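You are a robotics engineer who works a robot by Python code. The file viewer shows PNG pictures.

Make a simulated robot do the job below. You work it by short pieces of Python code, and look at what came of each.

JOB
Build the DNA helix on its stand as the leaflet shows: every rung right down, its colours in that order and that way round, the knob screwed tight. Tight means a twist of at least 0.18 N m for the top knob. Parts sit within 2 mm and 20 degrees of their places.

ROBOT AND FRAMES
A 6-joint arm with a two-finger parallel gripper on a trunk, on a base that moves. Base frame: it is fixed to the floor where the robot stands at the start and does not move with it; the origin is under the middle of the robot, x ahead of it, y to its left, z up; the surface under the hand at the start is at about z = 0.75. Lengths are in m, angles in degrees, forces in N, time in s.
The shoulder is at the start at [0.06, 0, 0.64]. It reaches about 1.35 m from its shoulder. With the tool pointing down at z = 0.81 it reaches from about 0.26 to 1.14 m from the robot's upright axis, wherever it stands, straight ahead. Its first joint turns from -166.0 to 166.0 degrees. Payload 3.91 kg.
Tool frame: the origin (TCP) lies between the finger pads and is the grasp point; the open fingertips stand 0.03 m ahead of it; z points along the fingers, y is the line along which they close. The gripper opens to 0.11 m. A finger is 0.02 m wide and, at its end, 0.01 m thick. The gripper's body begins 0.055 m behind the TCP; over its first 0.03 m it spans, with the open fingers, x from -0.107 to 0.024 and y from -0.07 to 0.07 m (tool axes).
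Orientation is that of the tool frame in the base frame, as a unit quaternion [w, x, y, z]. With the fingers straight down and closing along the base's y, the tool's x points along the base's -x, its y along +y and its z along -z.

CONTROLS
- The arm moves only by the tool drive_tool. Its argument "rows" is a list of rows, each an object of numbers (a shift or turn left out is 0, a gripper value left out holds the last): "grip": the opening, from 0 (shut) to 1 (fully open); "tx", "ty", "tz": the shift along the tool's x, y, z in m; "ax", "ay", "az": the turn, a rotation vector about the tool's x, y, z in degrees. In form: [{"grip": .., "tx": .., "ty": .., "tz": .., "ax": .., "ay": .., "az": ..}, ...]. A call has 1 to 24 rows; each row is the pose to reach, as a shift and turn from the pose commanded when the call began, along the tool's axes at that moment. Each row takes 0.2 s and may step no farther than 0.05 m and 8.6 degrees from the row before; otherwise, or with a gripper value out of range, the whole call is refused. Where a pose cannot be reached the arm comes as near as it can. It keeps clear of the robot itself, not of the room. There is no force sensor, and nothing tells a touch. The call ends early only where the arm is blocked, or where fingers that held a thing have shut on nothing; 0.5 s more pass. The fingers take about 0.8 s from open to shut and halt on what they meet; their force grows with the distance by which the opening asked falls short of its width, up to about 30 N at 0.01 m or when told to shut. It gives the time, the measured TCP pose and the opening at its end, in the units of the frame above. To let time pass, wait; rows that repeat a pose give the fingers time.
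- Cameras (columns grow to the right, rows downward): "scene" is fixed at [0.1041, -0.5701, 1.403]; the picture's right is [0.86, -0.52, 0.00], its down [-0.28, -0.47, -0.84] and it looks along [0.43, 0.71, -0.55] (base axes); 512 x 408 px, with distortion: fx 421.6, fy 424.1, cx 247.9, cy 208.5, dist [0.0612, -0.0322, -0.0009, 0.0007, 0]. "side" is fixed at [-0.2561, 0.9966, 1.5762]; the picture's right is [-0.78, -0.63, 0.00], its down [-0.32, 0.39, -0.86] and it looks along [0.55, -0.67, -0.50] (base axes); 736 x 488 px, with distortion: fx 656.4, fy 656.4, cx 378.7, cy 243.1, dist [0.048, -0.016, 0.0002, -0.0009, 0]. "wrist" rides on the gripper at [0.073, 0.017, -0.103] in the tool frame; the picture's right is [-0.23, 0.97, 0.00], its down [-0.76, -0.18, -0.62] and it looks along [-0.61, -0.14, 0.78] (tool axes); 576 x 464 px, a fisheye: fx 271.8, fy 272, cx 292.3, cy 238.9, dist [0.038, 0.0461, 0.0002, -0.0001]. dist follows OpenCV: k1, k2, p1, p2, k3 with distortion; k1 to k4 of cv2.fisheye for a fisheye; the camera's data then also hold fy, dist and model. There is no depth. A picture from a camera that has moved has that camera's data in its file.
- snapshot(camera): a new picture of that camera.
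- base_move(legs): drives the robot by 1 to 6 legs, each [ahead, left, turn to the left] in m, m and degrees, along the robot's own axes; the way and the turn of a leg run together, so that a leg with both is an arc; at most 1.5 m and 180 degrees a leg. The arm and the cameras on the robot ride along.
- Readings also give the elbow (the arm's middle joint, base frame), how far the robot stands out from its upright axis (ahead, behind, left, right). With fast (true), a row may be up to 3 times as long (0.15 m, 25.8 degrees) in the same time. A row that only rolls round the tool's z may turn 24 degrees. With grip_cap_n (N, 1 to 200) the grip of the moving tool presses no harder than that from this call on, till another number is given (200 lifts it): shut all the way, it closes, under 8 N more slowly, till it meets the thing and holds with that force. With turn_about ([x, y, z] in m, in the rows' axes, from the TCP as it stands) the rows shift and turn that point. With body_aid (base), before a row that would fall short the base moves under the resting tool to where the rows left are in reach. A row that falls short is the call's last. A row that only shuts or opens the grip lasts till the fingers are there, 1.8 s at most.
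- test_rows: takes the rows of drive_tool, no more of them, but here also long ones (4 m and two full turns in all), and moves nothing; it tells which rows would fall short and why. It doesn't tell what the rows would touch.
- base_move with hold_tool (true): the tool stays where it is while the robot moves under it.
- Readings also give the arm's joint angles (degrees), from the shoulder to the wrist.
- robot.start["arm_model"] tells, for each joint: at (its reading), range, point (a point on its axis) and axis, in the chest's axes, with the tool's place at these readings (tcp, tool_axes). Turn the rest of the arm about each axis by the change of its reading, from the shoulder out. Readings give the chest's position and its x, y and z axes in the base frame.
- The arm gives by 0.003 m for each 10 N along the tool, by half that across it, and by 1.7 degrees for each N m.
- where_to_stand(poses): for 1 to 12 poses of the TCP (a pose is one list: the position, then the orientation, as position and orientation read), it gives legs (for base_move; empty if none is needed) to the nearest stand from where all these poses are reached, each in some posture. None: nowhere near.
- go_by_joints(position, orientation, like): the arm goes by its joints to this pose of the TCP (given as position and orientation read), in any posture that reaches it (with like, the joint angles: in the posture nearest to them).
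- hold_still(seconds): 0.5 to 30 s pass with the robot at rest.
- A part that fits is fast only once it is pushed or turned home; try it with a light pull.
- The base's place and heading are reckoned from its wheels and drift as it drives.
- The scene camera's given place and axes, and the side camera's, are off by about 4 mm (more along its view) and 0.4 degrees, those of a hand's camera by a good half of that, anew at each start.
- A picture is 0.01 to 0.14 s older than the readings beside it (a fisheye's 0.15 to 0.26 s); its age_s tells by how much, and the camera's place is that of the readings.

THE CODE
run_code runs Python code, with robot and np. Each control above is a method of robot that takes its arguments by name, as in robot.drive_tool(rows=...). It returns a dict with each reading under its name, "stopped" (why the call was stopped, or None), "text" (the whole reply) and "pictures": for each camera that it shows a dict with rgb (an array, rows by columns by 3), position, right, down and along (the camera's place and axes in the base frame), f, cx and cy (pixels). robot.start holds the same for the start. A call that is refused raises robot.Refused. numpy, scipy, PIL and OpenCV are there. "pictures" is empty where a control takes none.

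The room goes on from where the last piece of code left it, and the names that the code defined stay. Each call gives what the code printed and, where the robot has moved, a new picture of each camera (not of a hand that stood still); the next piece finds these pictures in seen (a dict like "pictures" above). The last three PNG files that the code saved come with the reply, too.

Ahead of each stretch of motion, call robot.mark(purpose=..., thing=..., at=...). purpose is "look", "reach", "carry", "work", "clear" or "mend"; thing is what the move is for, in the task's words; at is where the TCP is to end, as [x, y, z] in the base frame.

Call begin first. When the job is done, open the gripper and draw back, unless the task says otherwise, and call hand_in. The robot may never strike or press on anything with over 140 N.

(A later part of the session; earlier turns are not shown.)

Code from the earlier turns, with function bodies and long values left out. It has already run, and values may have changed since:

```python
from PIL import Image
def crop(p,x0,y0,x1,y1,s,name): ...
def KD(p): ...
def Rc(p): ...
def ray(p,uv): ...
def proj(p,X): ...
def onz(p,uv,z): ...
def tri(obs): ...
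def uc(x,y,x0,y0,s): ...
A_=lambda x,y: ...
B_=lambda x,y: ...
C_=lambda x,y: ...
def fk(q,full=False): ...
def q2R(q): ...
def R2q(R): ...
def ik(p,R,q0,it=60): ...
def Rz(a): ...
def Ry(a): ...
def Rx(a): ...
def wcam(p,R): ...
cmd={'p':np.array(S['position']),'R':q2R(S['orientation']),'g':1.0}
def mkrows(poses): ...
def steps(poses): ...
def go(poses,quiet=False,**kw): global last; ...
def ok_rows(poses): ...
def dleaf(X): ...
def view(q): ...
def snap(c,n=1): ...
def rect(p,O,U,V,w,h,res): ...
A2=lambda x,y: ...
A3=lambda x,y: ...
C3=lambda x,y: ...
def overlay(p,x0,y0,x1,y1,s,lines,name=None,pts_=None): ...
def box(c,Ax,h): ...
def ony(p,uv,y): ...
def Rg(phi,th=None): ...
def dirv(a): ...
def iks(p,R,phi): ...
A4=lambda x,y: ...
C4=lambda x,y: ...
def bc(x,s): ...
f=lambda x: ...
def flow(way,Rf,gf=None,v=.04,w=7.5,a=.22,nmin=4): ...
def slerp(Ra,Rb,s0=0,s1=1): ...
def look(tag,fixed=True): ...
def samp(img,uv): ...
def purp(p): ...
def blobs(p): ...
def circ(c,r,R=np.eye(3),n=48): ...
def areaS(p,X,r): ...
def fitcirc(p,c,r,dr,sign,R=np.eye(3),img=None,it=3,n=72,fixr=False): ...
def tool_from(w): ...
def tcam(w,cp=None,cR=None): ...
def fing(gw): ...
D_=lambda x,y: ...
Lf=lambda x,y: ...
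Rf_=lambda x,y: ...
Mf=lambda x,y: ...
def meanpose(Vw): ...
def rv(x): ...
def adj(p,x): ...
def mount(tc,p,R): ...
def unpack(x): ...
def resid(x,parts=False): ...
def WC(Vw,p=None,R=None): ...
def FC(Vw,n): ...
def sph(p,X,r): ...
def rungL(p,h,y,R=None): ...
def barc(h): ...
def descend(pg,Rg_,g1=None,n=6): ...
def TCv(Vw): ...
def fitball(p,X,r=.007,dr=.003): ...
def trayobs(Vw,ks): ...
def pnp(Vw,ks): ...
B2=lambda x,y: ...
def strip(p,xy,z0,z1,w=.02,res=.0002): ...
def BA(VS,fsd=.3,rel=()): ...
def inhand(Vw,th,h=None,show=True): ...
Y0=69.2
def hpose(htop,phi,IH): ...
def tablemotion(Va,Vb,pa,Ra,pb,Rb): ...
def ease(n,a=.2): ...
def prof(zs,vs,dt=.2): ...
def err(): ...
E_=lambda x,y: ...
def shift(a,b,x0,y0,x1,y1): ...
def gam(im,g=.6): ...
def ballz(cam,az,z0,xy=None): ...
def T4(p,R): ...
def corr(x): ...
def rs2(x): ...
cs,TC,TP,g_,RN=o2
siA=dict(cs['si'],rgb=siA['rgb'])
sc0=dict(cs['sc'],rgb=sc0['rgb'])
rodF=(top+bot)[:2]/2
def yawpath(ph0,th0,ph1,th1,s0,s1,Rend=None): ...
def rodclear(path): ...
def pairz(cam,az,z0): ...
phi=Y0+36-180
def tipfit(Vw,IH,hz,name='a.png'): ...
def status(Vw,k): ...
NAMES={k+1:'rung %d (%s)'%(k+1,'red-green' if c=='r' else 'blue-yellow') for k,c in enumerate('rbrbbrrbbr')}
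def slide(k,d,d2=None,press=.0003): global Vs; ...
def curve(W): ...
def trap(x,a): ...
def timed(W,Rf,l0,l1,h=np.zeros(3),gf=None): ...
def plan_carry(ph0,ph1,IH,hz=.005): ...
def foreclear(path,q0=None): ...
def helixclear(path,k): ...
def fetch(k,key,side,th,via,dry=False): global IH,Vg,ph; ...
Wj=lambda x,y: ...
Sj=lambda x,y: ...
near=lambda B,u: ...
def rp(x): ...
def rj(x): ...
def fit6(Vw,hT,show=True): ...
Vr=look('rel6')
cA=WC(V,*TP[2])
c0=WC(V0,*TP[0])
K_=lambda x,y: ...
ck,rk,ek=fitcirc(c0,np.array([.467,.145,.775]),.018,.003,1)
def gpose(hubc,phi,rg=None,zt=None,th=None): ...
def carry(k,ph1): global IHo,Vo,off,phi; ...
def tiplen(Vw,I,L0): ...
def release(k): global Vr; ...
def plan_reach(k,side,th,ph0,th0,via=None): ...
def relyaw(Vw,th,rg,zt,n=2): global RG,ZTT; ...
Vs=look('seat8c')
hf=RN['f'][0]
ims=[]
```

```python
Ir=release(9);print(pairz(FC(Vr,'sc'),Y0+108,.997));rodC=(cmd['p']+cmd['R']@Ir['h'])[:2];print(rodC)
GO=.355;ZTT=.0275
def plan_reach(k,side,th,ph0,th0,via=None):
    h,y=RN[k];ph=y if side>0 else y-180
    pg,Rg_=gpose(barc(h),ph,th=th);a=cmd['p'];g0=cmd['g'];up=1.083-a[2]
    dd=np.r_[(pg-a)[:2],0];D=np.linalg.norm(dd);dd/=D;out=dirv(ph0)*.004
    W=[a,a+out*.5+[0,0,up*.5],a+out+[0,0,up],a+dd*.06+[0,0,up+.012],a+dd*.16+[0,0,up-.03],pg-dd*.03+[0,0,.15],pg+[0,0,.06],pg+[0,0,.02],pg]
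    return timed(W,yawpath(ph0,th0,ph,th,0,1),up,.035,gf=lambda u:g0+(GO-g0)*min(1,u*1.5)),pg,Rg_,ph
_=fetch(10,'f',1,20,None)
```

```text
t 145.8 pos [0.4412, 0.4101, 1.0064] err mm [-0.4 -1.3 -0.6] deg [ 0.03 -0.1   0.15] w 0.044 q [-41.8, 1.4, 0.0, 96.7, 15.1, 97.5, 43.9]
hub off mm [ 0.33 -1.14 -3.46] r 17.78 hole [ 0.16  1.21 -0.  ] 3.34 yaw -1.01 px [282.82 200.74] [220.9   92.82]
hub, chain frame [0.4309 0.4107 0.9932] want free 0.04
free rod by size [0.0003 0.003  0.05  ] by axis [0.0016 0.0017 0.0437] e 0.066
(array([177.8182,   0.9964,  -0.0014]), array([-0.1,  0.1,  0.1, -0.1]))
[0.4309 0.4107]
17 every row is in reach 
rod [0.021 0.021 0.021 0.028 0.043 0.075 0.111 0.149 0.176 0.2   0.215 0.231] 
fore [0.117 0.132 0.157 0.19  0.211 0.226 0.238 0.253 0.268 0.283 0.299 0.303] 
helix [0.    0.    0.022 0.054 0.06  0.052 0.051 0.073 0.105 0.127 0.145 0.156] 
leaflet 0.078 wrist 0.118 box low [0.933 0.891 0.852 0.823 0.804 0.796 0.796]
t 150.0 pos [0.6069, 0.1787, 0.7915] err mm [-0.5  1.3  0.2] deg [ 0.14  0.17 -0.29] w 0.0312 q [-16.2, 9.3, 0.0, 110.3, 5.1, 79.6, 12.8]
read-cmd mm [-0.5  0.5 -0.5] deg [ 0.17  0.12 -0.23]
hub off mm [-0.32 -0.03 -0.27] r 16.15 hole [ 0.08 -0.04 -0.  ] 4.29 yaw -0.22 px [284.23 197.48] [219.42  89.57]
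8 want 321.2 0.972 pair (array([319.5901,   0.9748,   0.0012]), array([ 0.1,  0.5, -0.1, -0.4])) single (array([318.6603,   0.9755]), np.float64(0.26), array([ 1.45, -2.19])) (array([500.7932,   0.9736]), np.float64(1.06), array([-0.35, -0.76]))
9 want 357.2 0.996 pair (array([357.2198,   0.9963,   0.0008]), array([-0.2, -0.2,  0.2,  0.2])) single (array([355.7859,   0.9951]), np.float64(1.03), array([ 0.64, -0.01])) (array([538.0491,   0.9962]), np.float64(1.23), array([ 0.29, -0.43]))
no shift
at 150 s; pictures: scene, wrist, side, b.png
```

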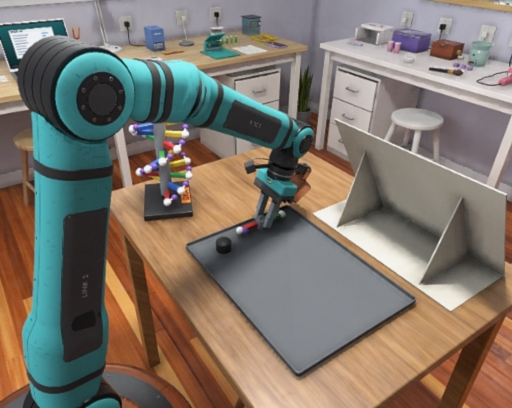

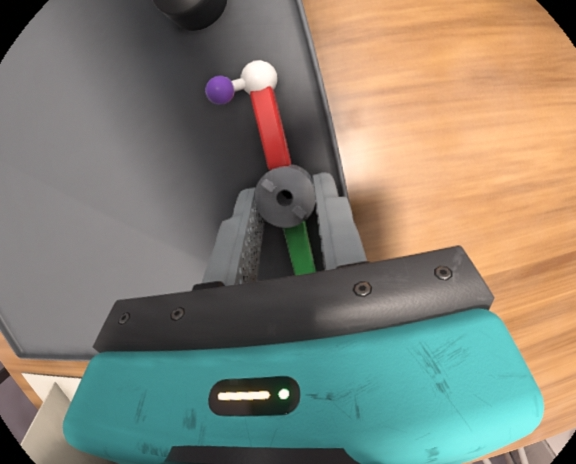

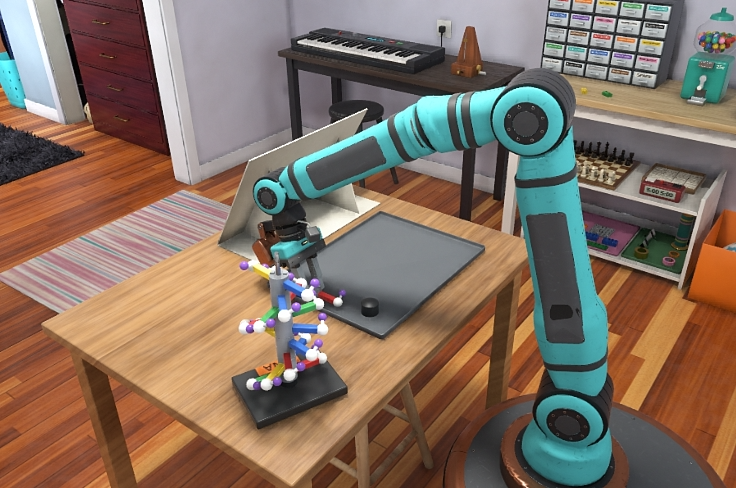

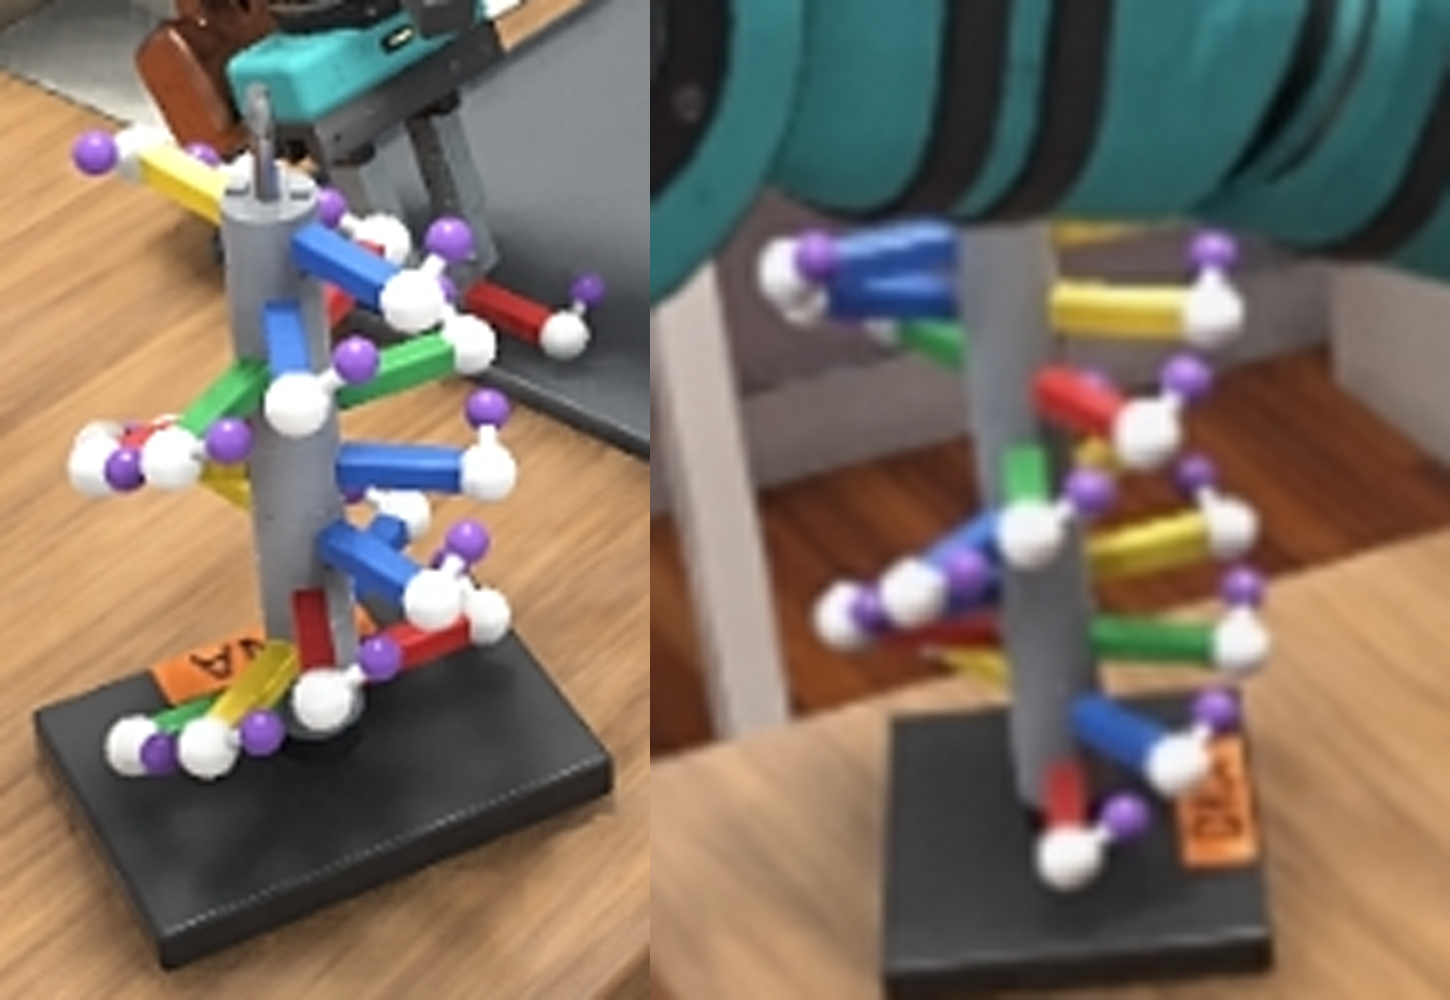

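```python
rodC=np.array([.4312,.4118])
carry(10,Y0+144-180-.1)
```

```text
15 every row is in reach 0.023 0.085 0.044
t 153.3 pos [0.4413, 0.4179, 1.0789] err mm [ 0.3 -0.4 -0.2] deg [-0.05  0.19  0.19] w 0.0312 q [-46.2, 3.6, 0.0, 86.5, 4.6, 109.3, 13.5]
read-cmd mm [ 0.2 -0.5 -0.4] deg [0.02 0.19 0.19]
hub off mm [-0.43  0.19 -0.42] r 16.21 hole [ 0.18 -0.3   0.  ] 4.31 yaw 0.14 px [284.62 197.13] [219.21  89.76]
tip off (rung axes) mm [-0.3  1.2  0. ] base [-0.91  0.84  0.  ] fit 11.6 [ 55. 116.  21. 107.]
at 153 s; pictures: scene, wrist, side, a.png
```

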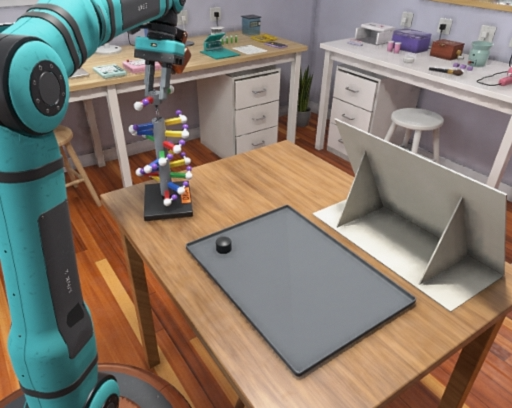

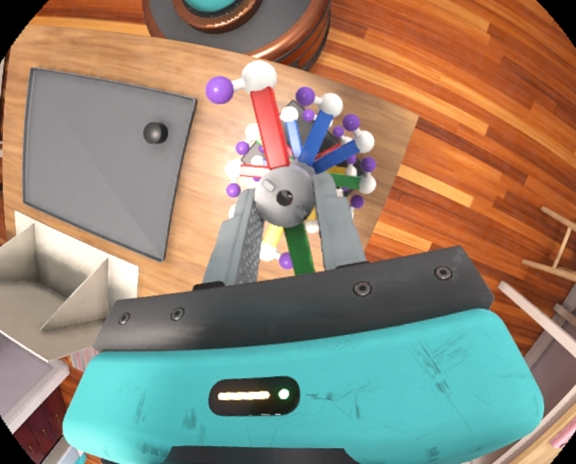

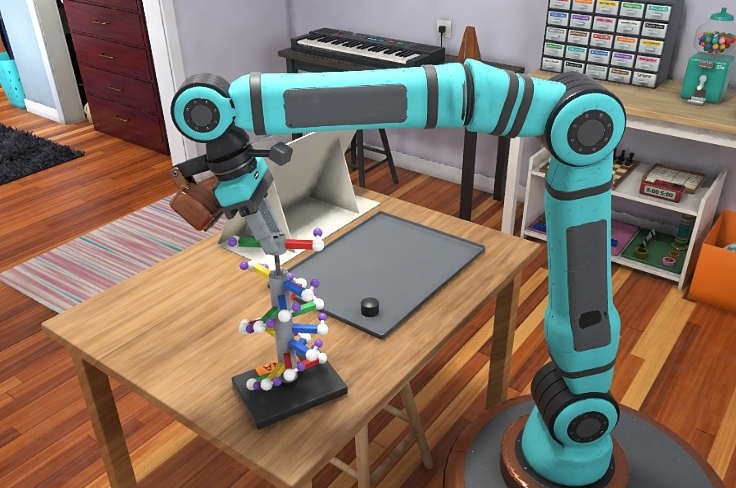

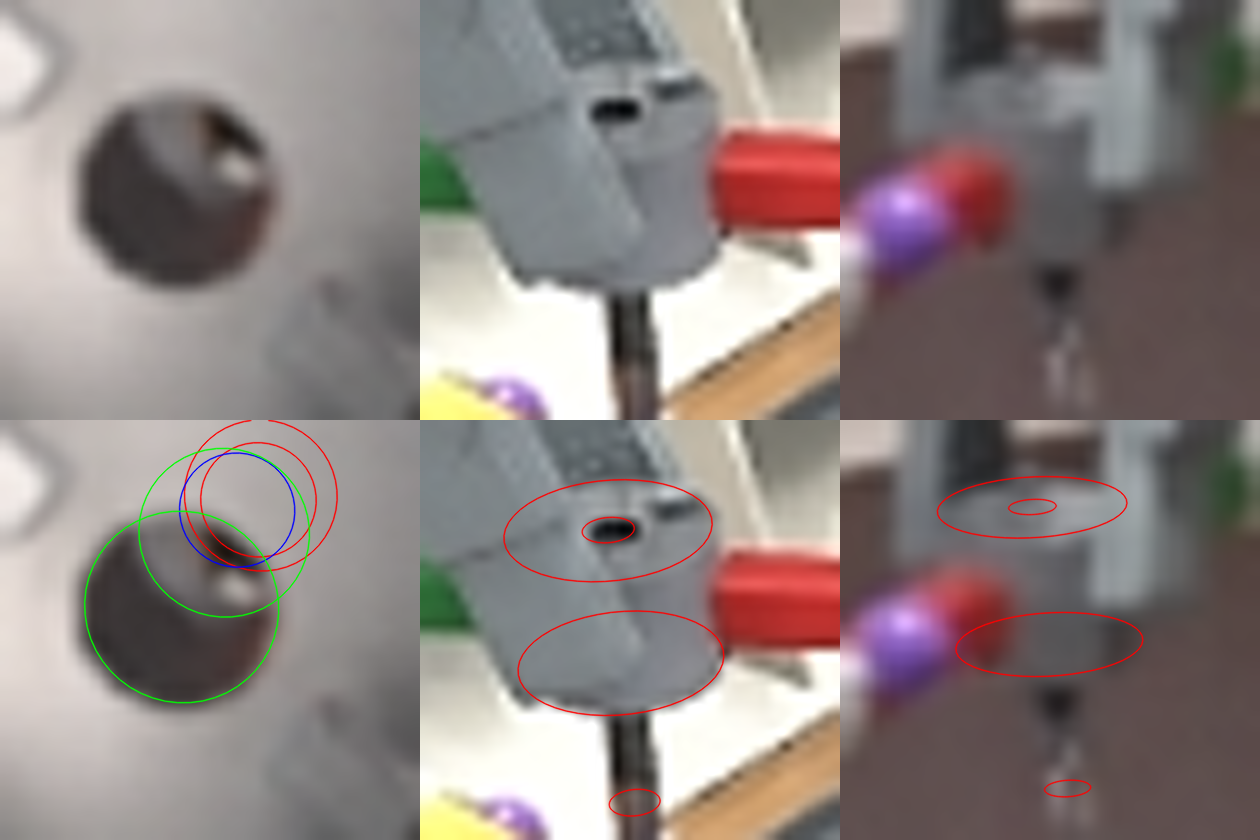

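```python
slide(10,[-.0001,.0009,0],press=-.0005);print(pairz(FC(Vs,'sc'),Y0+144,1.0205),relyaw(Vs,20,.002,.0275))
```

```text
t 155.4 pos [0.4423, 0.4194, 1.035] err mm [1.4 0.2 0.3] deg [-0.16  0.16  0.21] w 0.0311 q [-46.2, 3.6, 0.0, 91.1, 4.4, 104.7, 13.1]
read-cmd mm [ 0.9 -0.5  0.2] deg [-0.08  0.08  0.14]
hub off mm [-0.46  0.12  3.56] r 16.1 hole [ 0.03 -0.51  0.  ] 4.9 yaw -0.12 px [283.67 198.52] [216.93  87.92]
9 want 357.2 0.996 pair None single None (array([538.7501,   0.9954]), np.float64(1.08), array([ 0.56, -0.26]))
10 want 393.2 1.02 pair (array([394.6223,   1.0239,  -0.0002]), array([-0.1,  0. ,  0.1, -0. ])) single (array([395.7979,   1.0248]), np.float64(0.95), array([-0.31, -1.59])) (array([576.6239,   1.0225]), np.float64(1.07), array([-0.47, -2.58]))
tip (0.576, array([-2.78, -3.89], dtype=float32)) plate (0.85, array([ 0.74, -0.33], dtype=float32))
None [array([-0.12, -0.2 ]), array([0.21, 1.95]), array([0.21, 5.27])]
at 155 s; pictures: scene, wrist, side, b.png
```

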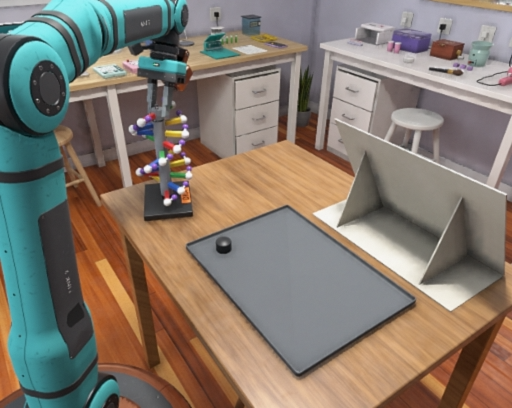

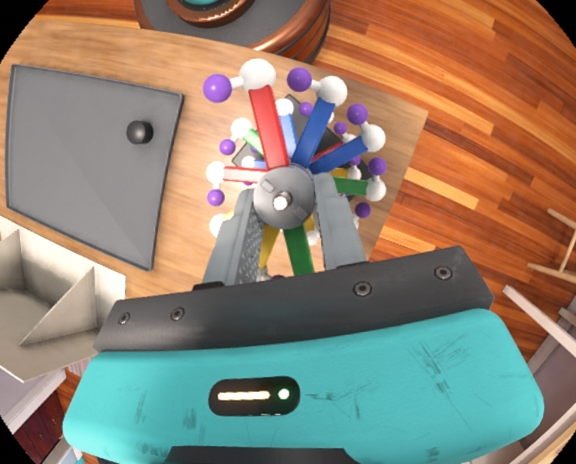

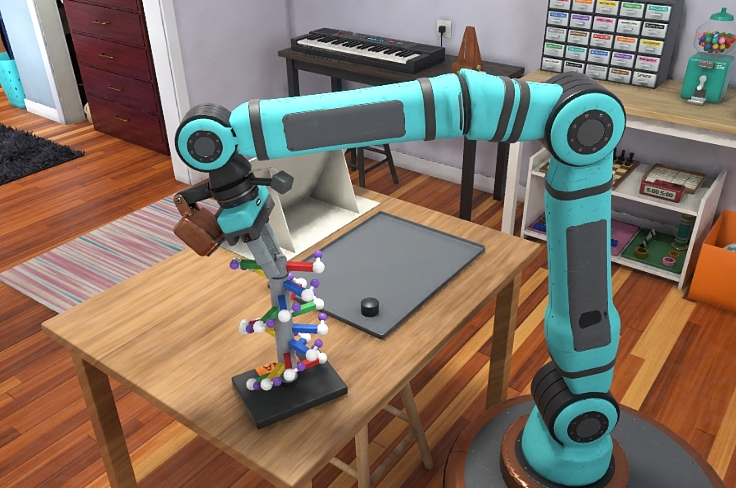

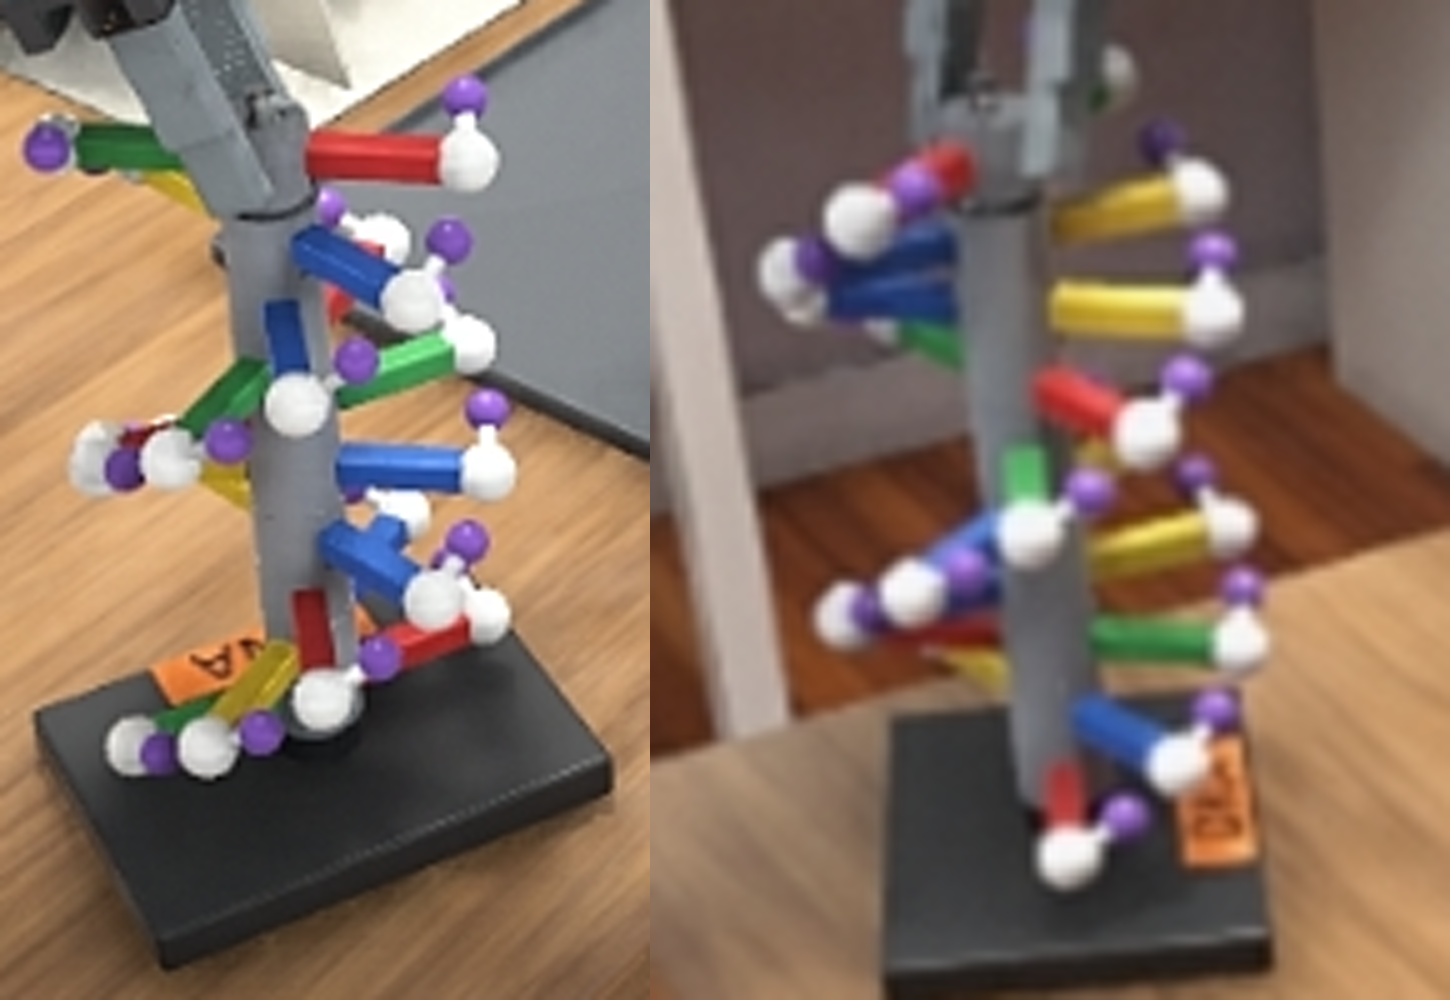

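```python
Vs['w']=snap('wrist',4);In=inhand(Vs,20);tiplen(Vs,In,.0125)
c=TCv(Vs);Rr=gpose([0,0,0],0,th=20)[1].T
Image.fromarray(np.hstack([overlay(c,245,160,325,240,9,L) for L in([],[circ(In['h'],.016,Rr),circ(In['h'],.0043,Rr),(circ(In['h']+Rr[:,2]*.0125,.003,Rr),(0,255,0))])])).save('a.png')
Image.fromarray(np.hstack([overlay(snap('side',6),258,245,300,295,16,[]),overlay(snap('scene',6),143,98,175,138,20,[])])).save('b.png')
```

```text
hub off mm [-0.46  0.11  3.55] r 16.1 hole [-0.01 -0.66  0.  ] 5.05 yaw -0.13 px [283.65 198.52] [216.94  87.92]
free rod by size [-0.0017  0.0008  0.0199] by axis [-0.0004 -0.0004  0.0123] e 0.071
at 155 s; pictures: a.png, b.png
```

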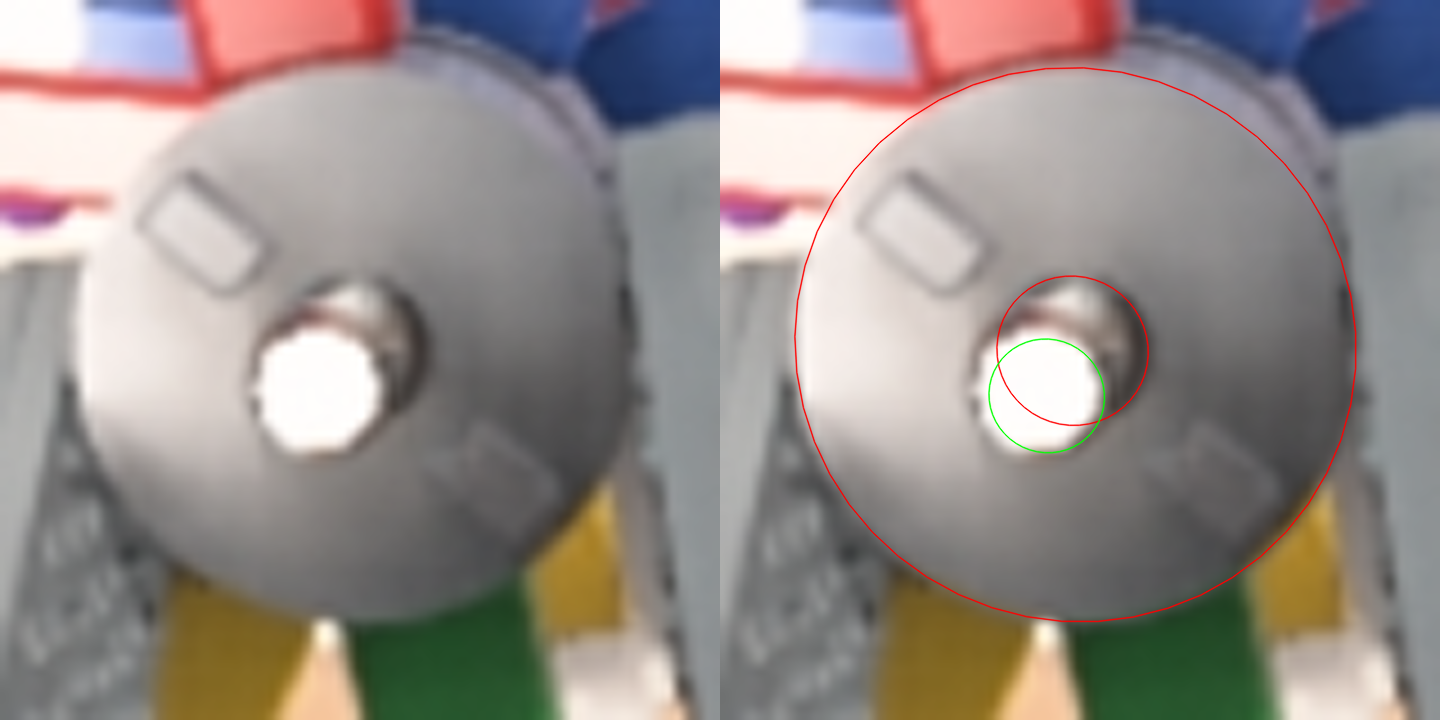

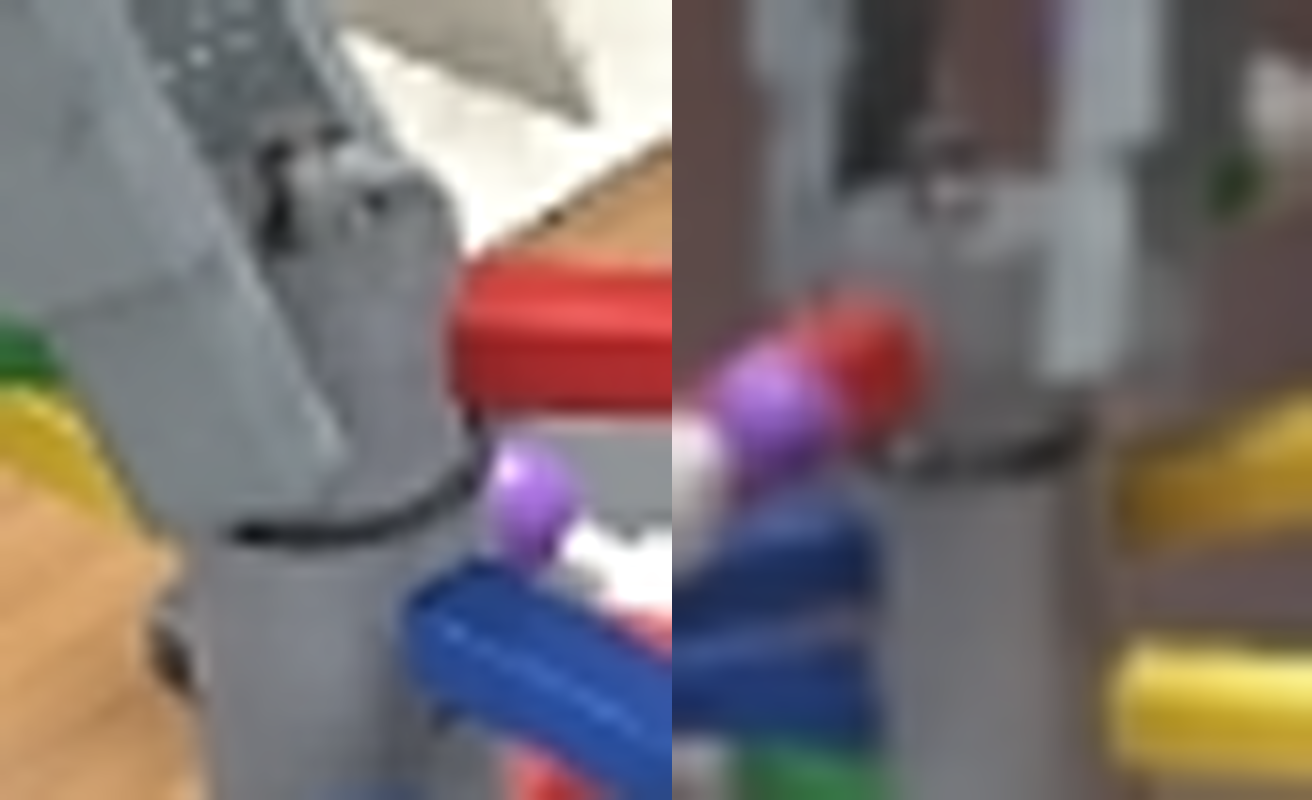

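```python
hc=cmd['p']+cmd['R']@In['h'];Rn=Rz(.3)@cmd['R'];d=np.array([-.0001,-.0005,0])
robot.mark(purpose='work',thing=NAMES[10],at=(hc+d-[0,0,.0037]-Rn@In['h']).tolist())
go([(hc+d-[0,0,z]-Rn@In['h'],Rn) for z in(0,.0012,.0027,.0035,.0037)])
Vs=look('seat10c');err();In=inhand(Vs,20);tiplen(Vs,In,.016);status(Vs,10);print(relyaw(Vs,20,.002,.0275),cmd['p']+cmd['R']@In['h'])
```

```text
t 156.6 pos [0.4405, 0.419, 1.0319] err mm [-0.2  0.3  0.9] deg [-0.09 -0.06 -0.08] w 0.031 q [-46.2, 3.5, 0.0, 91.6, 4.5, 104.3, 13.1]
read-cmd mm [ 0.1 -0.2  0.3] deg [-0.05 -0.07 -0.1 ]
hub off mm [-0.44  0.02  3.43] r 16.09 hole [-1.71 -1.8   0.  ] 1.95 yaw -0.18 px [283.51 198.54] [216.96  87.98]
free rod by size [-0.0009  0.001   0.0231] by axis [0.0001 0.0001 0.0179] e 0.049
9 want 357.2 0.996 pair None single None (array([538.7462,   0.9954]), np.float64(1.08), array([ 0.55, -0.26]))
10 want 393.2 1.02 pair (array([394.6669,   1.0206,   0.0004]), array([-0.1,  0. ,  0.1, -0. ])) single (array([388.0017,   1.0159]), np.float64(1.0), array([0.38, 0.2 ])) (array([572.3459,   1.0222]), np.float64(1.14), array([ 0.01, -0.85]))
tip (0.472, array([-0.9 , -1.45], dtype=float32)) plate (0.848, array([ 0.66, -0.35], dtype=float32))
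[array([-0.18, -0.2 ]), array([0.04, 0.82]), array([-0.33,  2.86])] [0.4309 0.4122 1.0206]
at 157 s; pictures: scene, wrist, side, b.png
```

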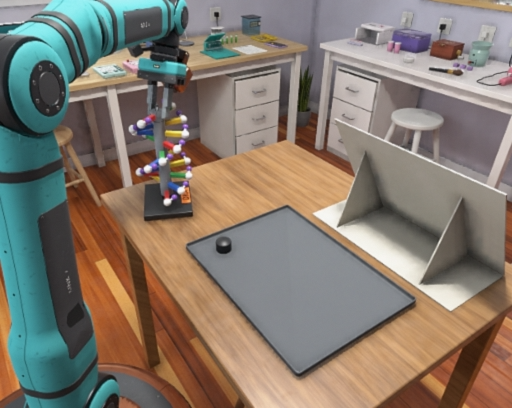

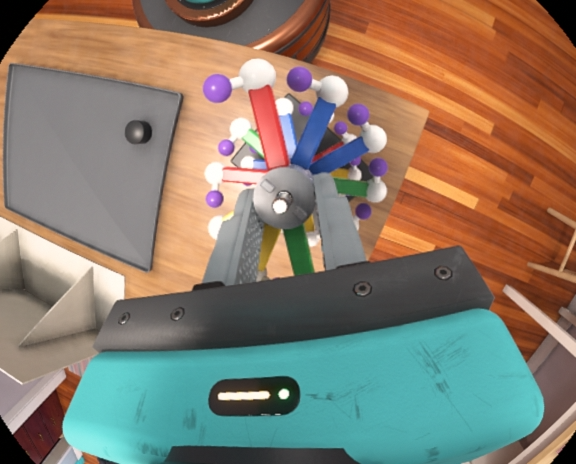

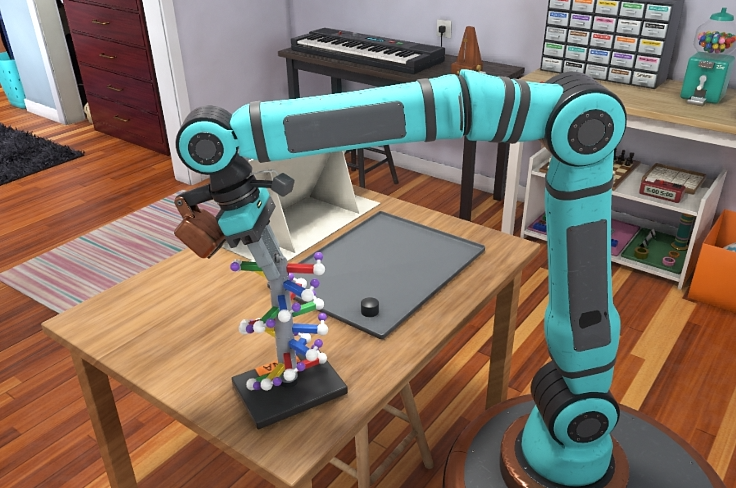

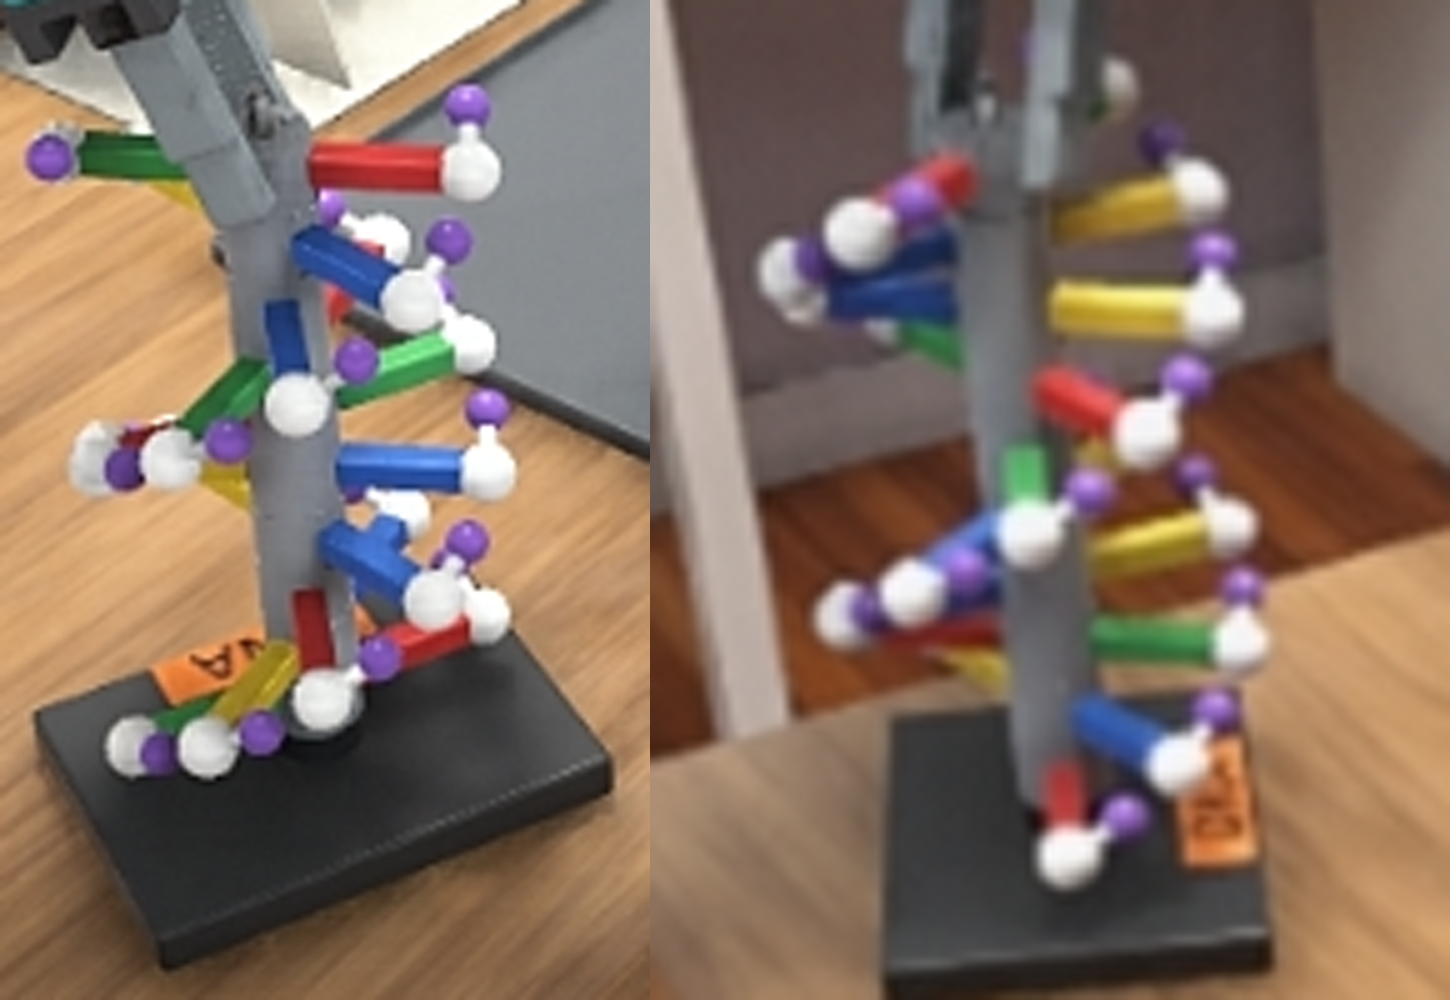

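```python
GO=.40;Ir=release(10);print(pairz(FC(Vr,'si'),Y0+144,1.0205));rodC=(cmd['p']+cmd['R']@Ir['h'])[:2]
for j7 in(160,168,171):print(j7,ok_rows([(np.r_[rodC,1.09],Rg(48,0)),(np.r_[rodC,1.07],Rg(48+j7/2,0)),(np.r_[rodC,1.07],Rg(48+j7,0)),(np.r_[rodC,1.07],Rg(48,0)),(np.r_[rodC,1.07],Rg(48-j7/2,0)),(np.r_[rodC,1.07],Rg(48-j7,0))])[:140])
pg=np.r_[ck[:2]+[.0002,-.0003],.7887];psi=120;Rk=Rg(psi,0);a=cmd['p'];up=1.083-a[2]
dd=np.r_[(pg-a)[:2],0];dd/=np.linalg.norm(dd)
W=[a,a+[0,0,up*.5],a+[0,0,up],a+dd*.06+[0,0,up+.014],a+dd*.17+[0,0,up-.005],pg-dd*.015+[0,0,.17],pg+[0,0,.06],pg+[0,0,.02],pg]
path=timed(W,yawpath(phi,20,psi,0,0,1),up,.035,gf=lambda u:.4+.07*min(1,u*1.5))
t=ok_rows(path);hc=helixclear(path,10);print(len(path),t,rodclear(path),hc,foreclear(path)[0])
if t.startswith('every') and hc[3:].min()>.015:
    robot.mark(purpose='reach',thing='the knob',at=pg.tolist())
    go(path+[(pg,Rk,0.)]);Vg=look('gripK');err();status(Vg,10)
    c=TCv(Vg);L=[circ([0,0,.011],.0185),circ([0,0,.035],.0185)]
    Image.fromarray(np.hstack([gam(overlay(c,230,150,350,270,6,l)) for l in([],L)])).save('a.png')
```

```text
t 157.2 pos [0.4404, 0.4198, 1.0311] err mm [-0.3  1.1  0.1] deg [-0.   -0.03 -0.21] w 0.0442 q [-46.3, 3.5, 0.0, 91.7, 4.5, 104.3, 13.1]
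hub off mm [-0.43 -0.97  0.65] r 17.47 hole [ 1.49 -0.42  0.  ] 4.6 yaw 0.57 px [282.23 197.95] [215.65  90.59]
hub, chain frame [0.4314 0.4114 1.0178] want free 0.016
free rod by size [-0.0003  0.0011  0.0261] by axis [0.0004 0.0005 0.0224] e 0.067
(array([214.6415,   1.0202,   0.0004]), array([ 0.1, -0. , -0.1,  0. ]))
160 every row is in reach
168 would fall short: row 3, 4 (row 3: joint 6 at its end (1 is at the shoulder); short by 0.002 m and 18.0 degrees; another posture of the arm 
171 would fall short: row 3, 4 (row 3: joint 6 at its end (1 is at the shoulder); short by 0.001 m and 15.0 degrees; another posture of the arm 
20 every row is in reach [0.019 0.019 0.02  0.026 0.03  0.059 0.078 0.081 0.094 0.105 0.113 0.129 0.144 0.151 0.156 0.158 0.158 0.158 0.158 0.158] [0.    0.    0.008 0.031 0.037 0.038 0.036 0.061 0.055 0.045 0.052 0.057 0.068 0.075 0.08  0.082 0.082 0.082 0.082 0.082] [0.137 0.148 0.166 0.187 0.193 0.198 0.206 0.218 0.229 0.234 0.24  0.246 0.252 0.26  0.267 0.269 0.269 0.269 0.269 0.269]
t 162.7 pos [0.4694, 0.1451, 0.7888] err mm [2.  0.6 0.1] deg [-0.2   0.11  0.1 ] w 0.0361 q [-19.6, -10.6, 0.0, 130.9, 0.0, 59.8, -100.5]
read-cmd mm [ 1.2 -0.5  0.1] deg [-0.15  0.17  0.15]
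9 want 357.2 0.996 pair None single None (array([538.4728,   0.9958]), np.float64(1.18), array([ 0.45, -0.39]))
10 want 393.2 1.02 pair (array([394.6183,   1.0201,   0.0003]), array([-0.1,  0. ,  0.1, -0. ])) single (array([389.0296,   1.0161]), np.float64(1.03), array([0.32, 0.47])) (array([574.1215,   1.0204]), np.float64(1.19), array([-0.1 , -0.54]))
tip (0.754, array([-0.17, -0.85], dtype=float32)) plate (0.932, array([ 0.3 , -0.15], dtype=float32))
at 163 s; pictures: scene, wrist, side, b.png, a.png
```

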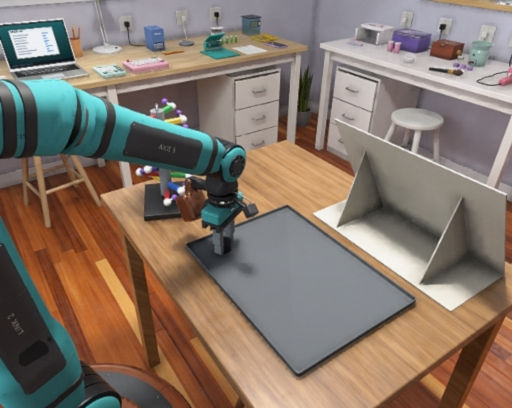

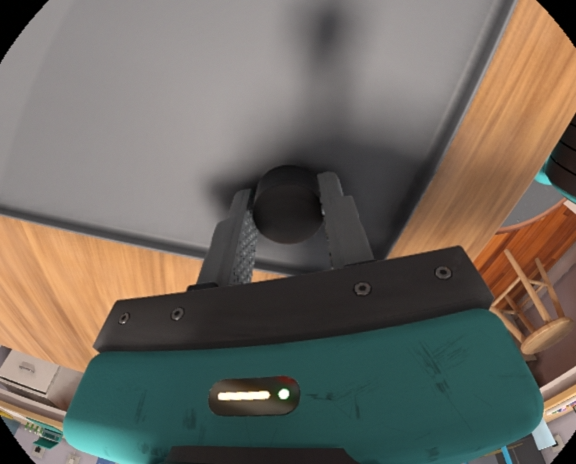

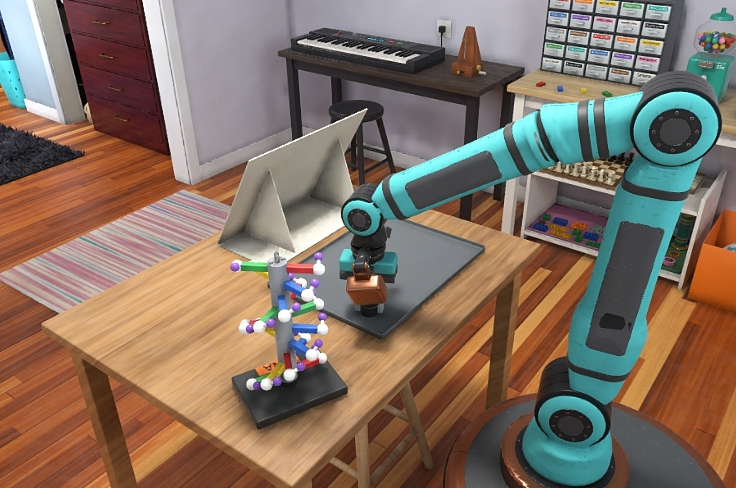

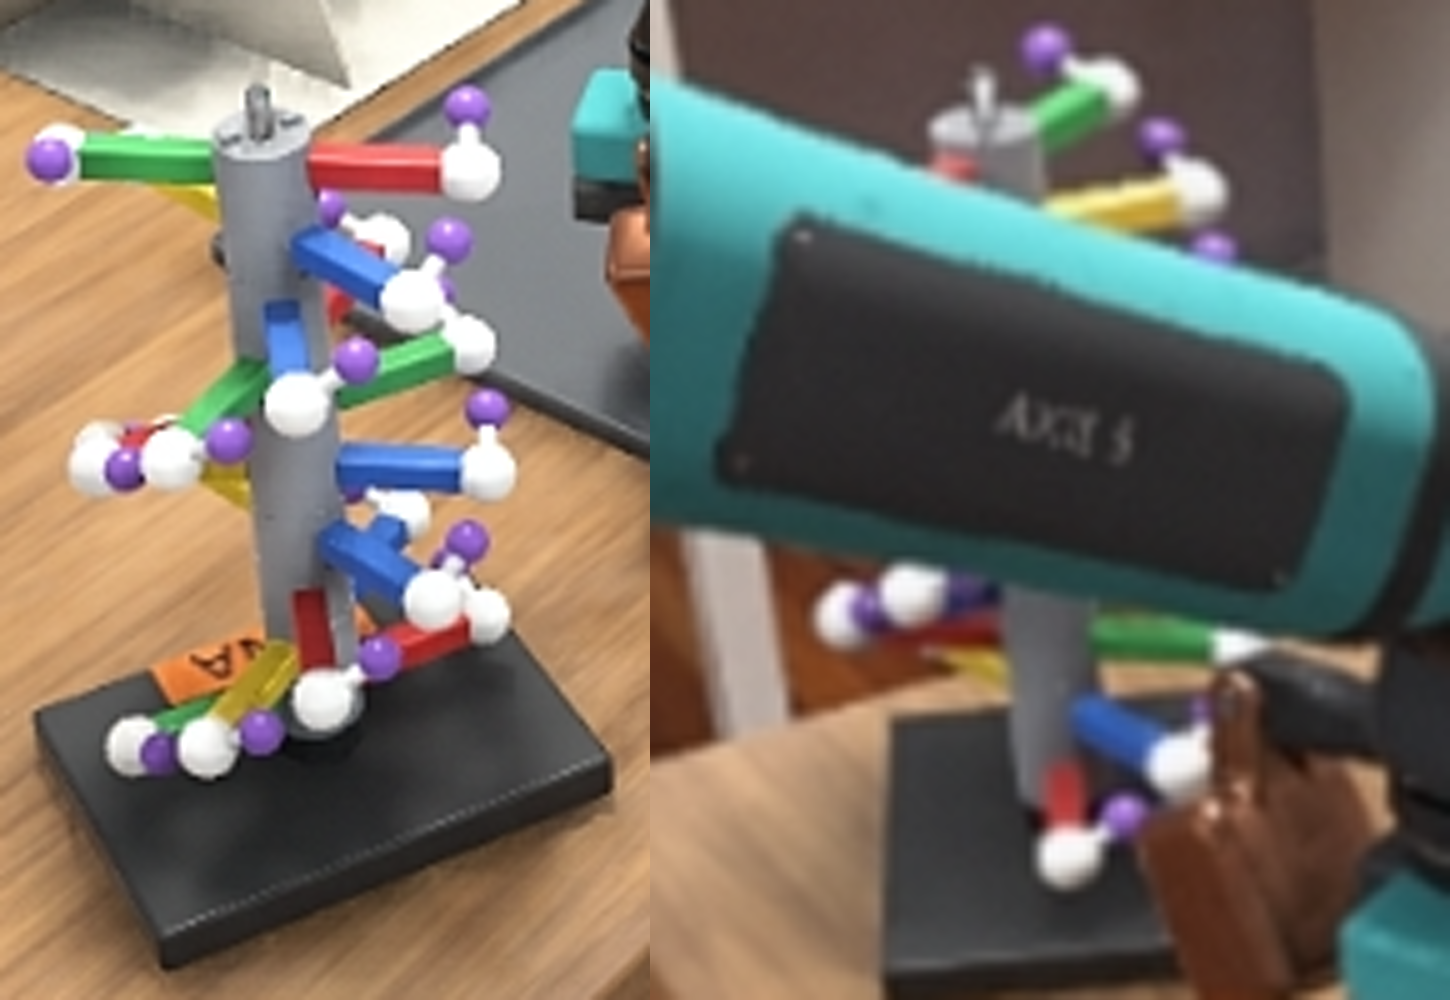

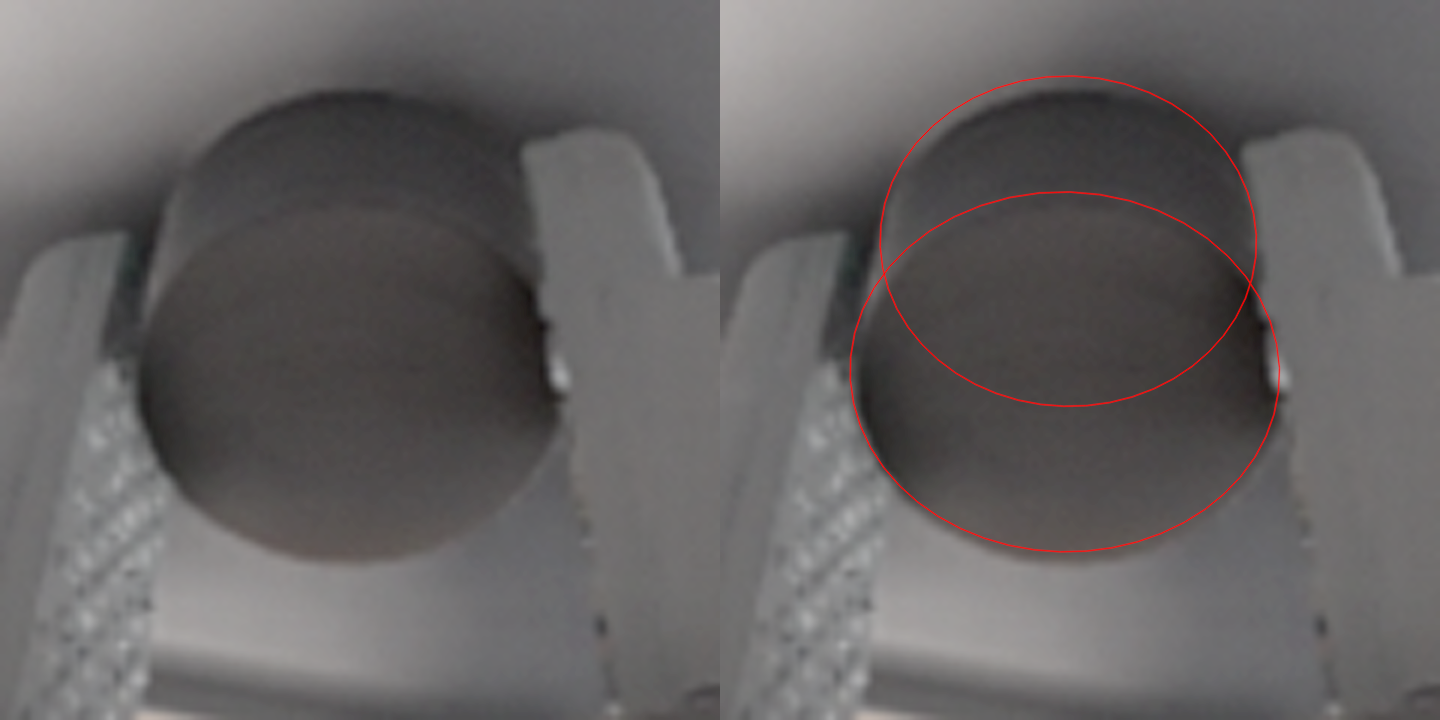

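```python
rodC=np.array([.4311,.4121]);kT=np.array([-.0013,0,.011]);IK=dict(h=kT,yaw=0,th=0);psi1=207
path=plan_carry(psi,psi1,IK,.004);t=ok_rows(path);hc=helixclear(path,10);print(len(path),t,hc,rodclear(path).min())
def kview(Vw,kT,name='a.png'):
    pm,Rm=meanpose(Vw);top=pm+Rm@kT;print('knob top by readings',top)
    Lr=[(circ(np.r_[rodF,z],.016),(0,255,0)) for z in(1.0203,)]+[circ(np.r_[rodF,top[2]-d],.0185) for d in(0,.024)]
    c=WC(Vw,Vw['cp'],Vw['cR']);tc=Vw['cp']+Vw['cR']@kT;Lw=[(circ(np.r_[tc[:2],1.0203],.016),(0,255,0))]+[circ(tc-[0,0,d],.0185) for d in(0,.024)]+[(sph(c,np.r_[tc[:2],1.0203]+dirv(Y0+144+18+o)*.066,.007),(0,255,0)) for o in(0,180)]
    s=dict(cs['si'],rgb=snap('side',5)['rgb']);s2=dict(cs['sc'],rgb=snap('scene',5)['rgb']);Vw['si']['rgb']=s['rgb'];Vw['sc']['rgb']=s2['rgb']
    Image.fromarray(np.vstack([np.hstack([gam(overlay(c,228,130,348,250,4,l1),.8),gam(overlay(s,253,226,301,274,10,l2),.8),gam(overlay(s2,141,86,173,118,15,l2),.8)]) for l1,l2 in(([],[]),(Lw,Lr))])).save(name)
if t.startswith('every') and hc.min()>.012:
    robot.mark(purpose='carry',thing='the knob',at=np.r_[rodC,1.065].tolist())
    go(path);psi=psi1;Vo=look('overK');err();kview(Vo,kT)
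```

```text
17 every row is in reach [0.082 0.082 0.082 0.082 0.078 0.069 0.065 0.058 0.06  0.035 0.025 0.032 0.03  0.028 0.022 0.019 0.019] 0.018
t 166.8 pos [0.4313, 0.4136, 1.0765] err mm [-1.   0.9  0.5] deg [-0.06 -0.25 -0.07] w 0.0361 q [-48.2, -3.9, 0.0, 93.7, -0.2, 89.9, -158.7]
read-cmd mm [-0.2  0.5 -0. ] deg [-0.   -0.22 -0.07]
knob top by readings [0.4309 0.4126 1.065 ]
at 167 s; pictures: scene, wrist, side, a.png
```

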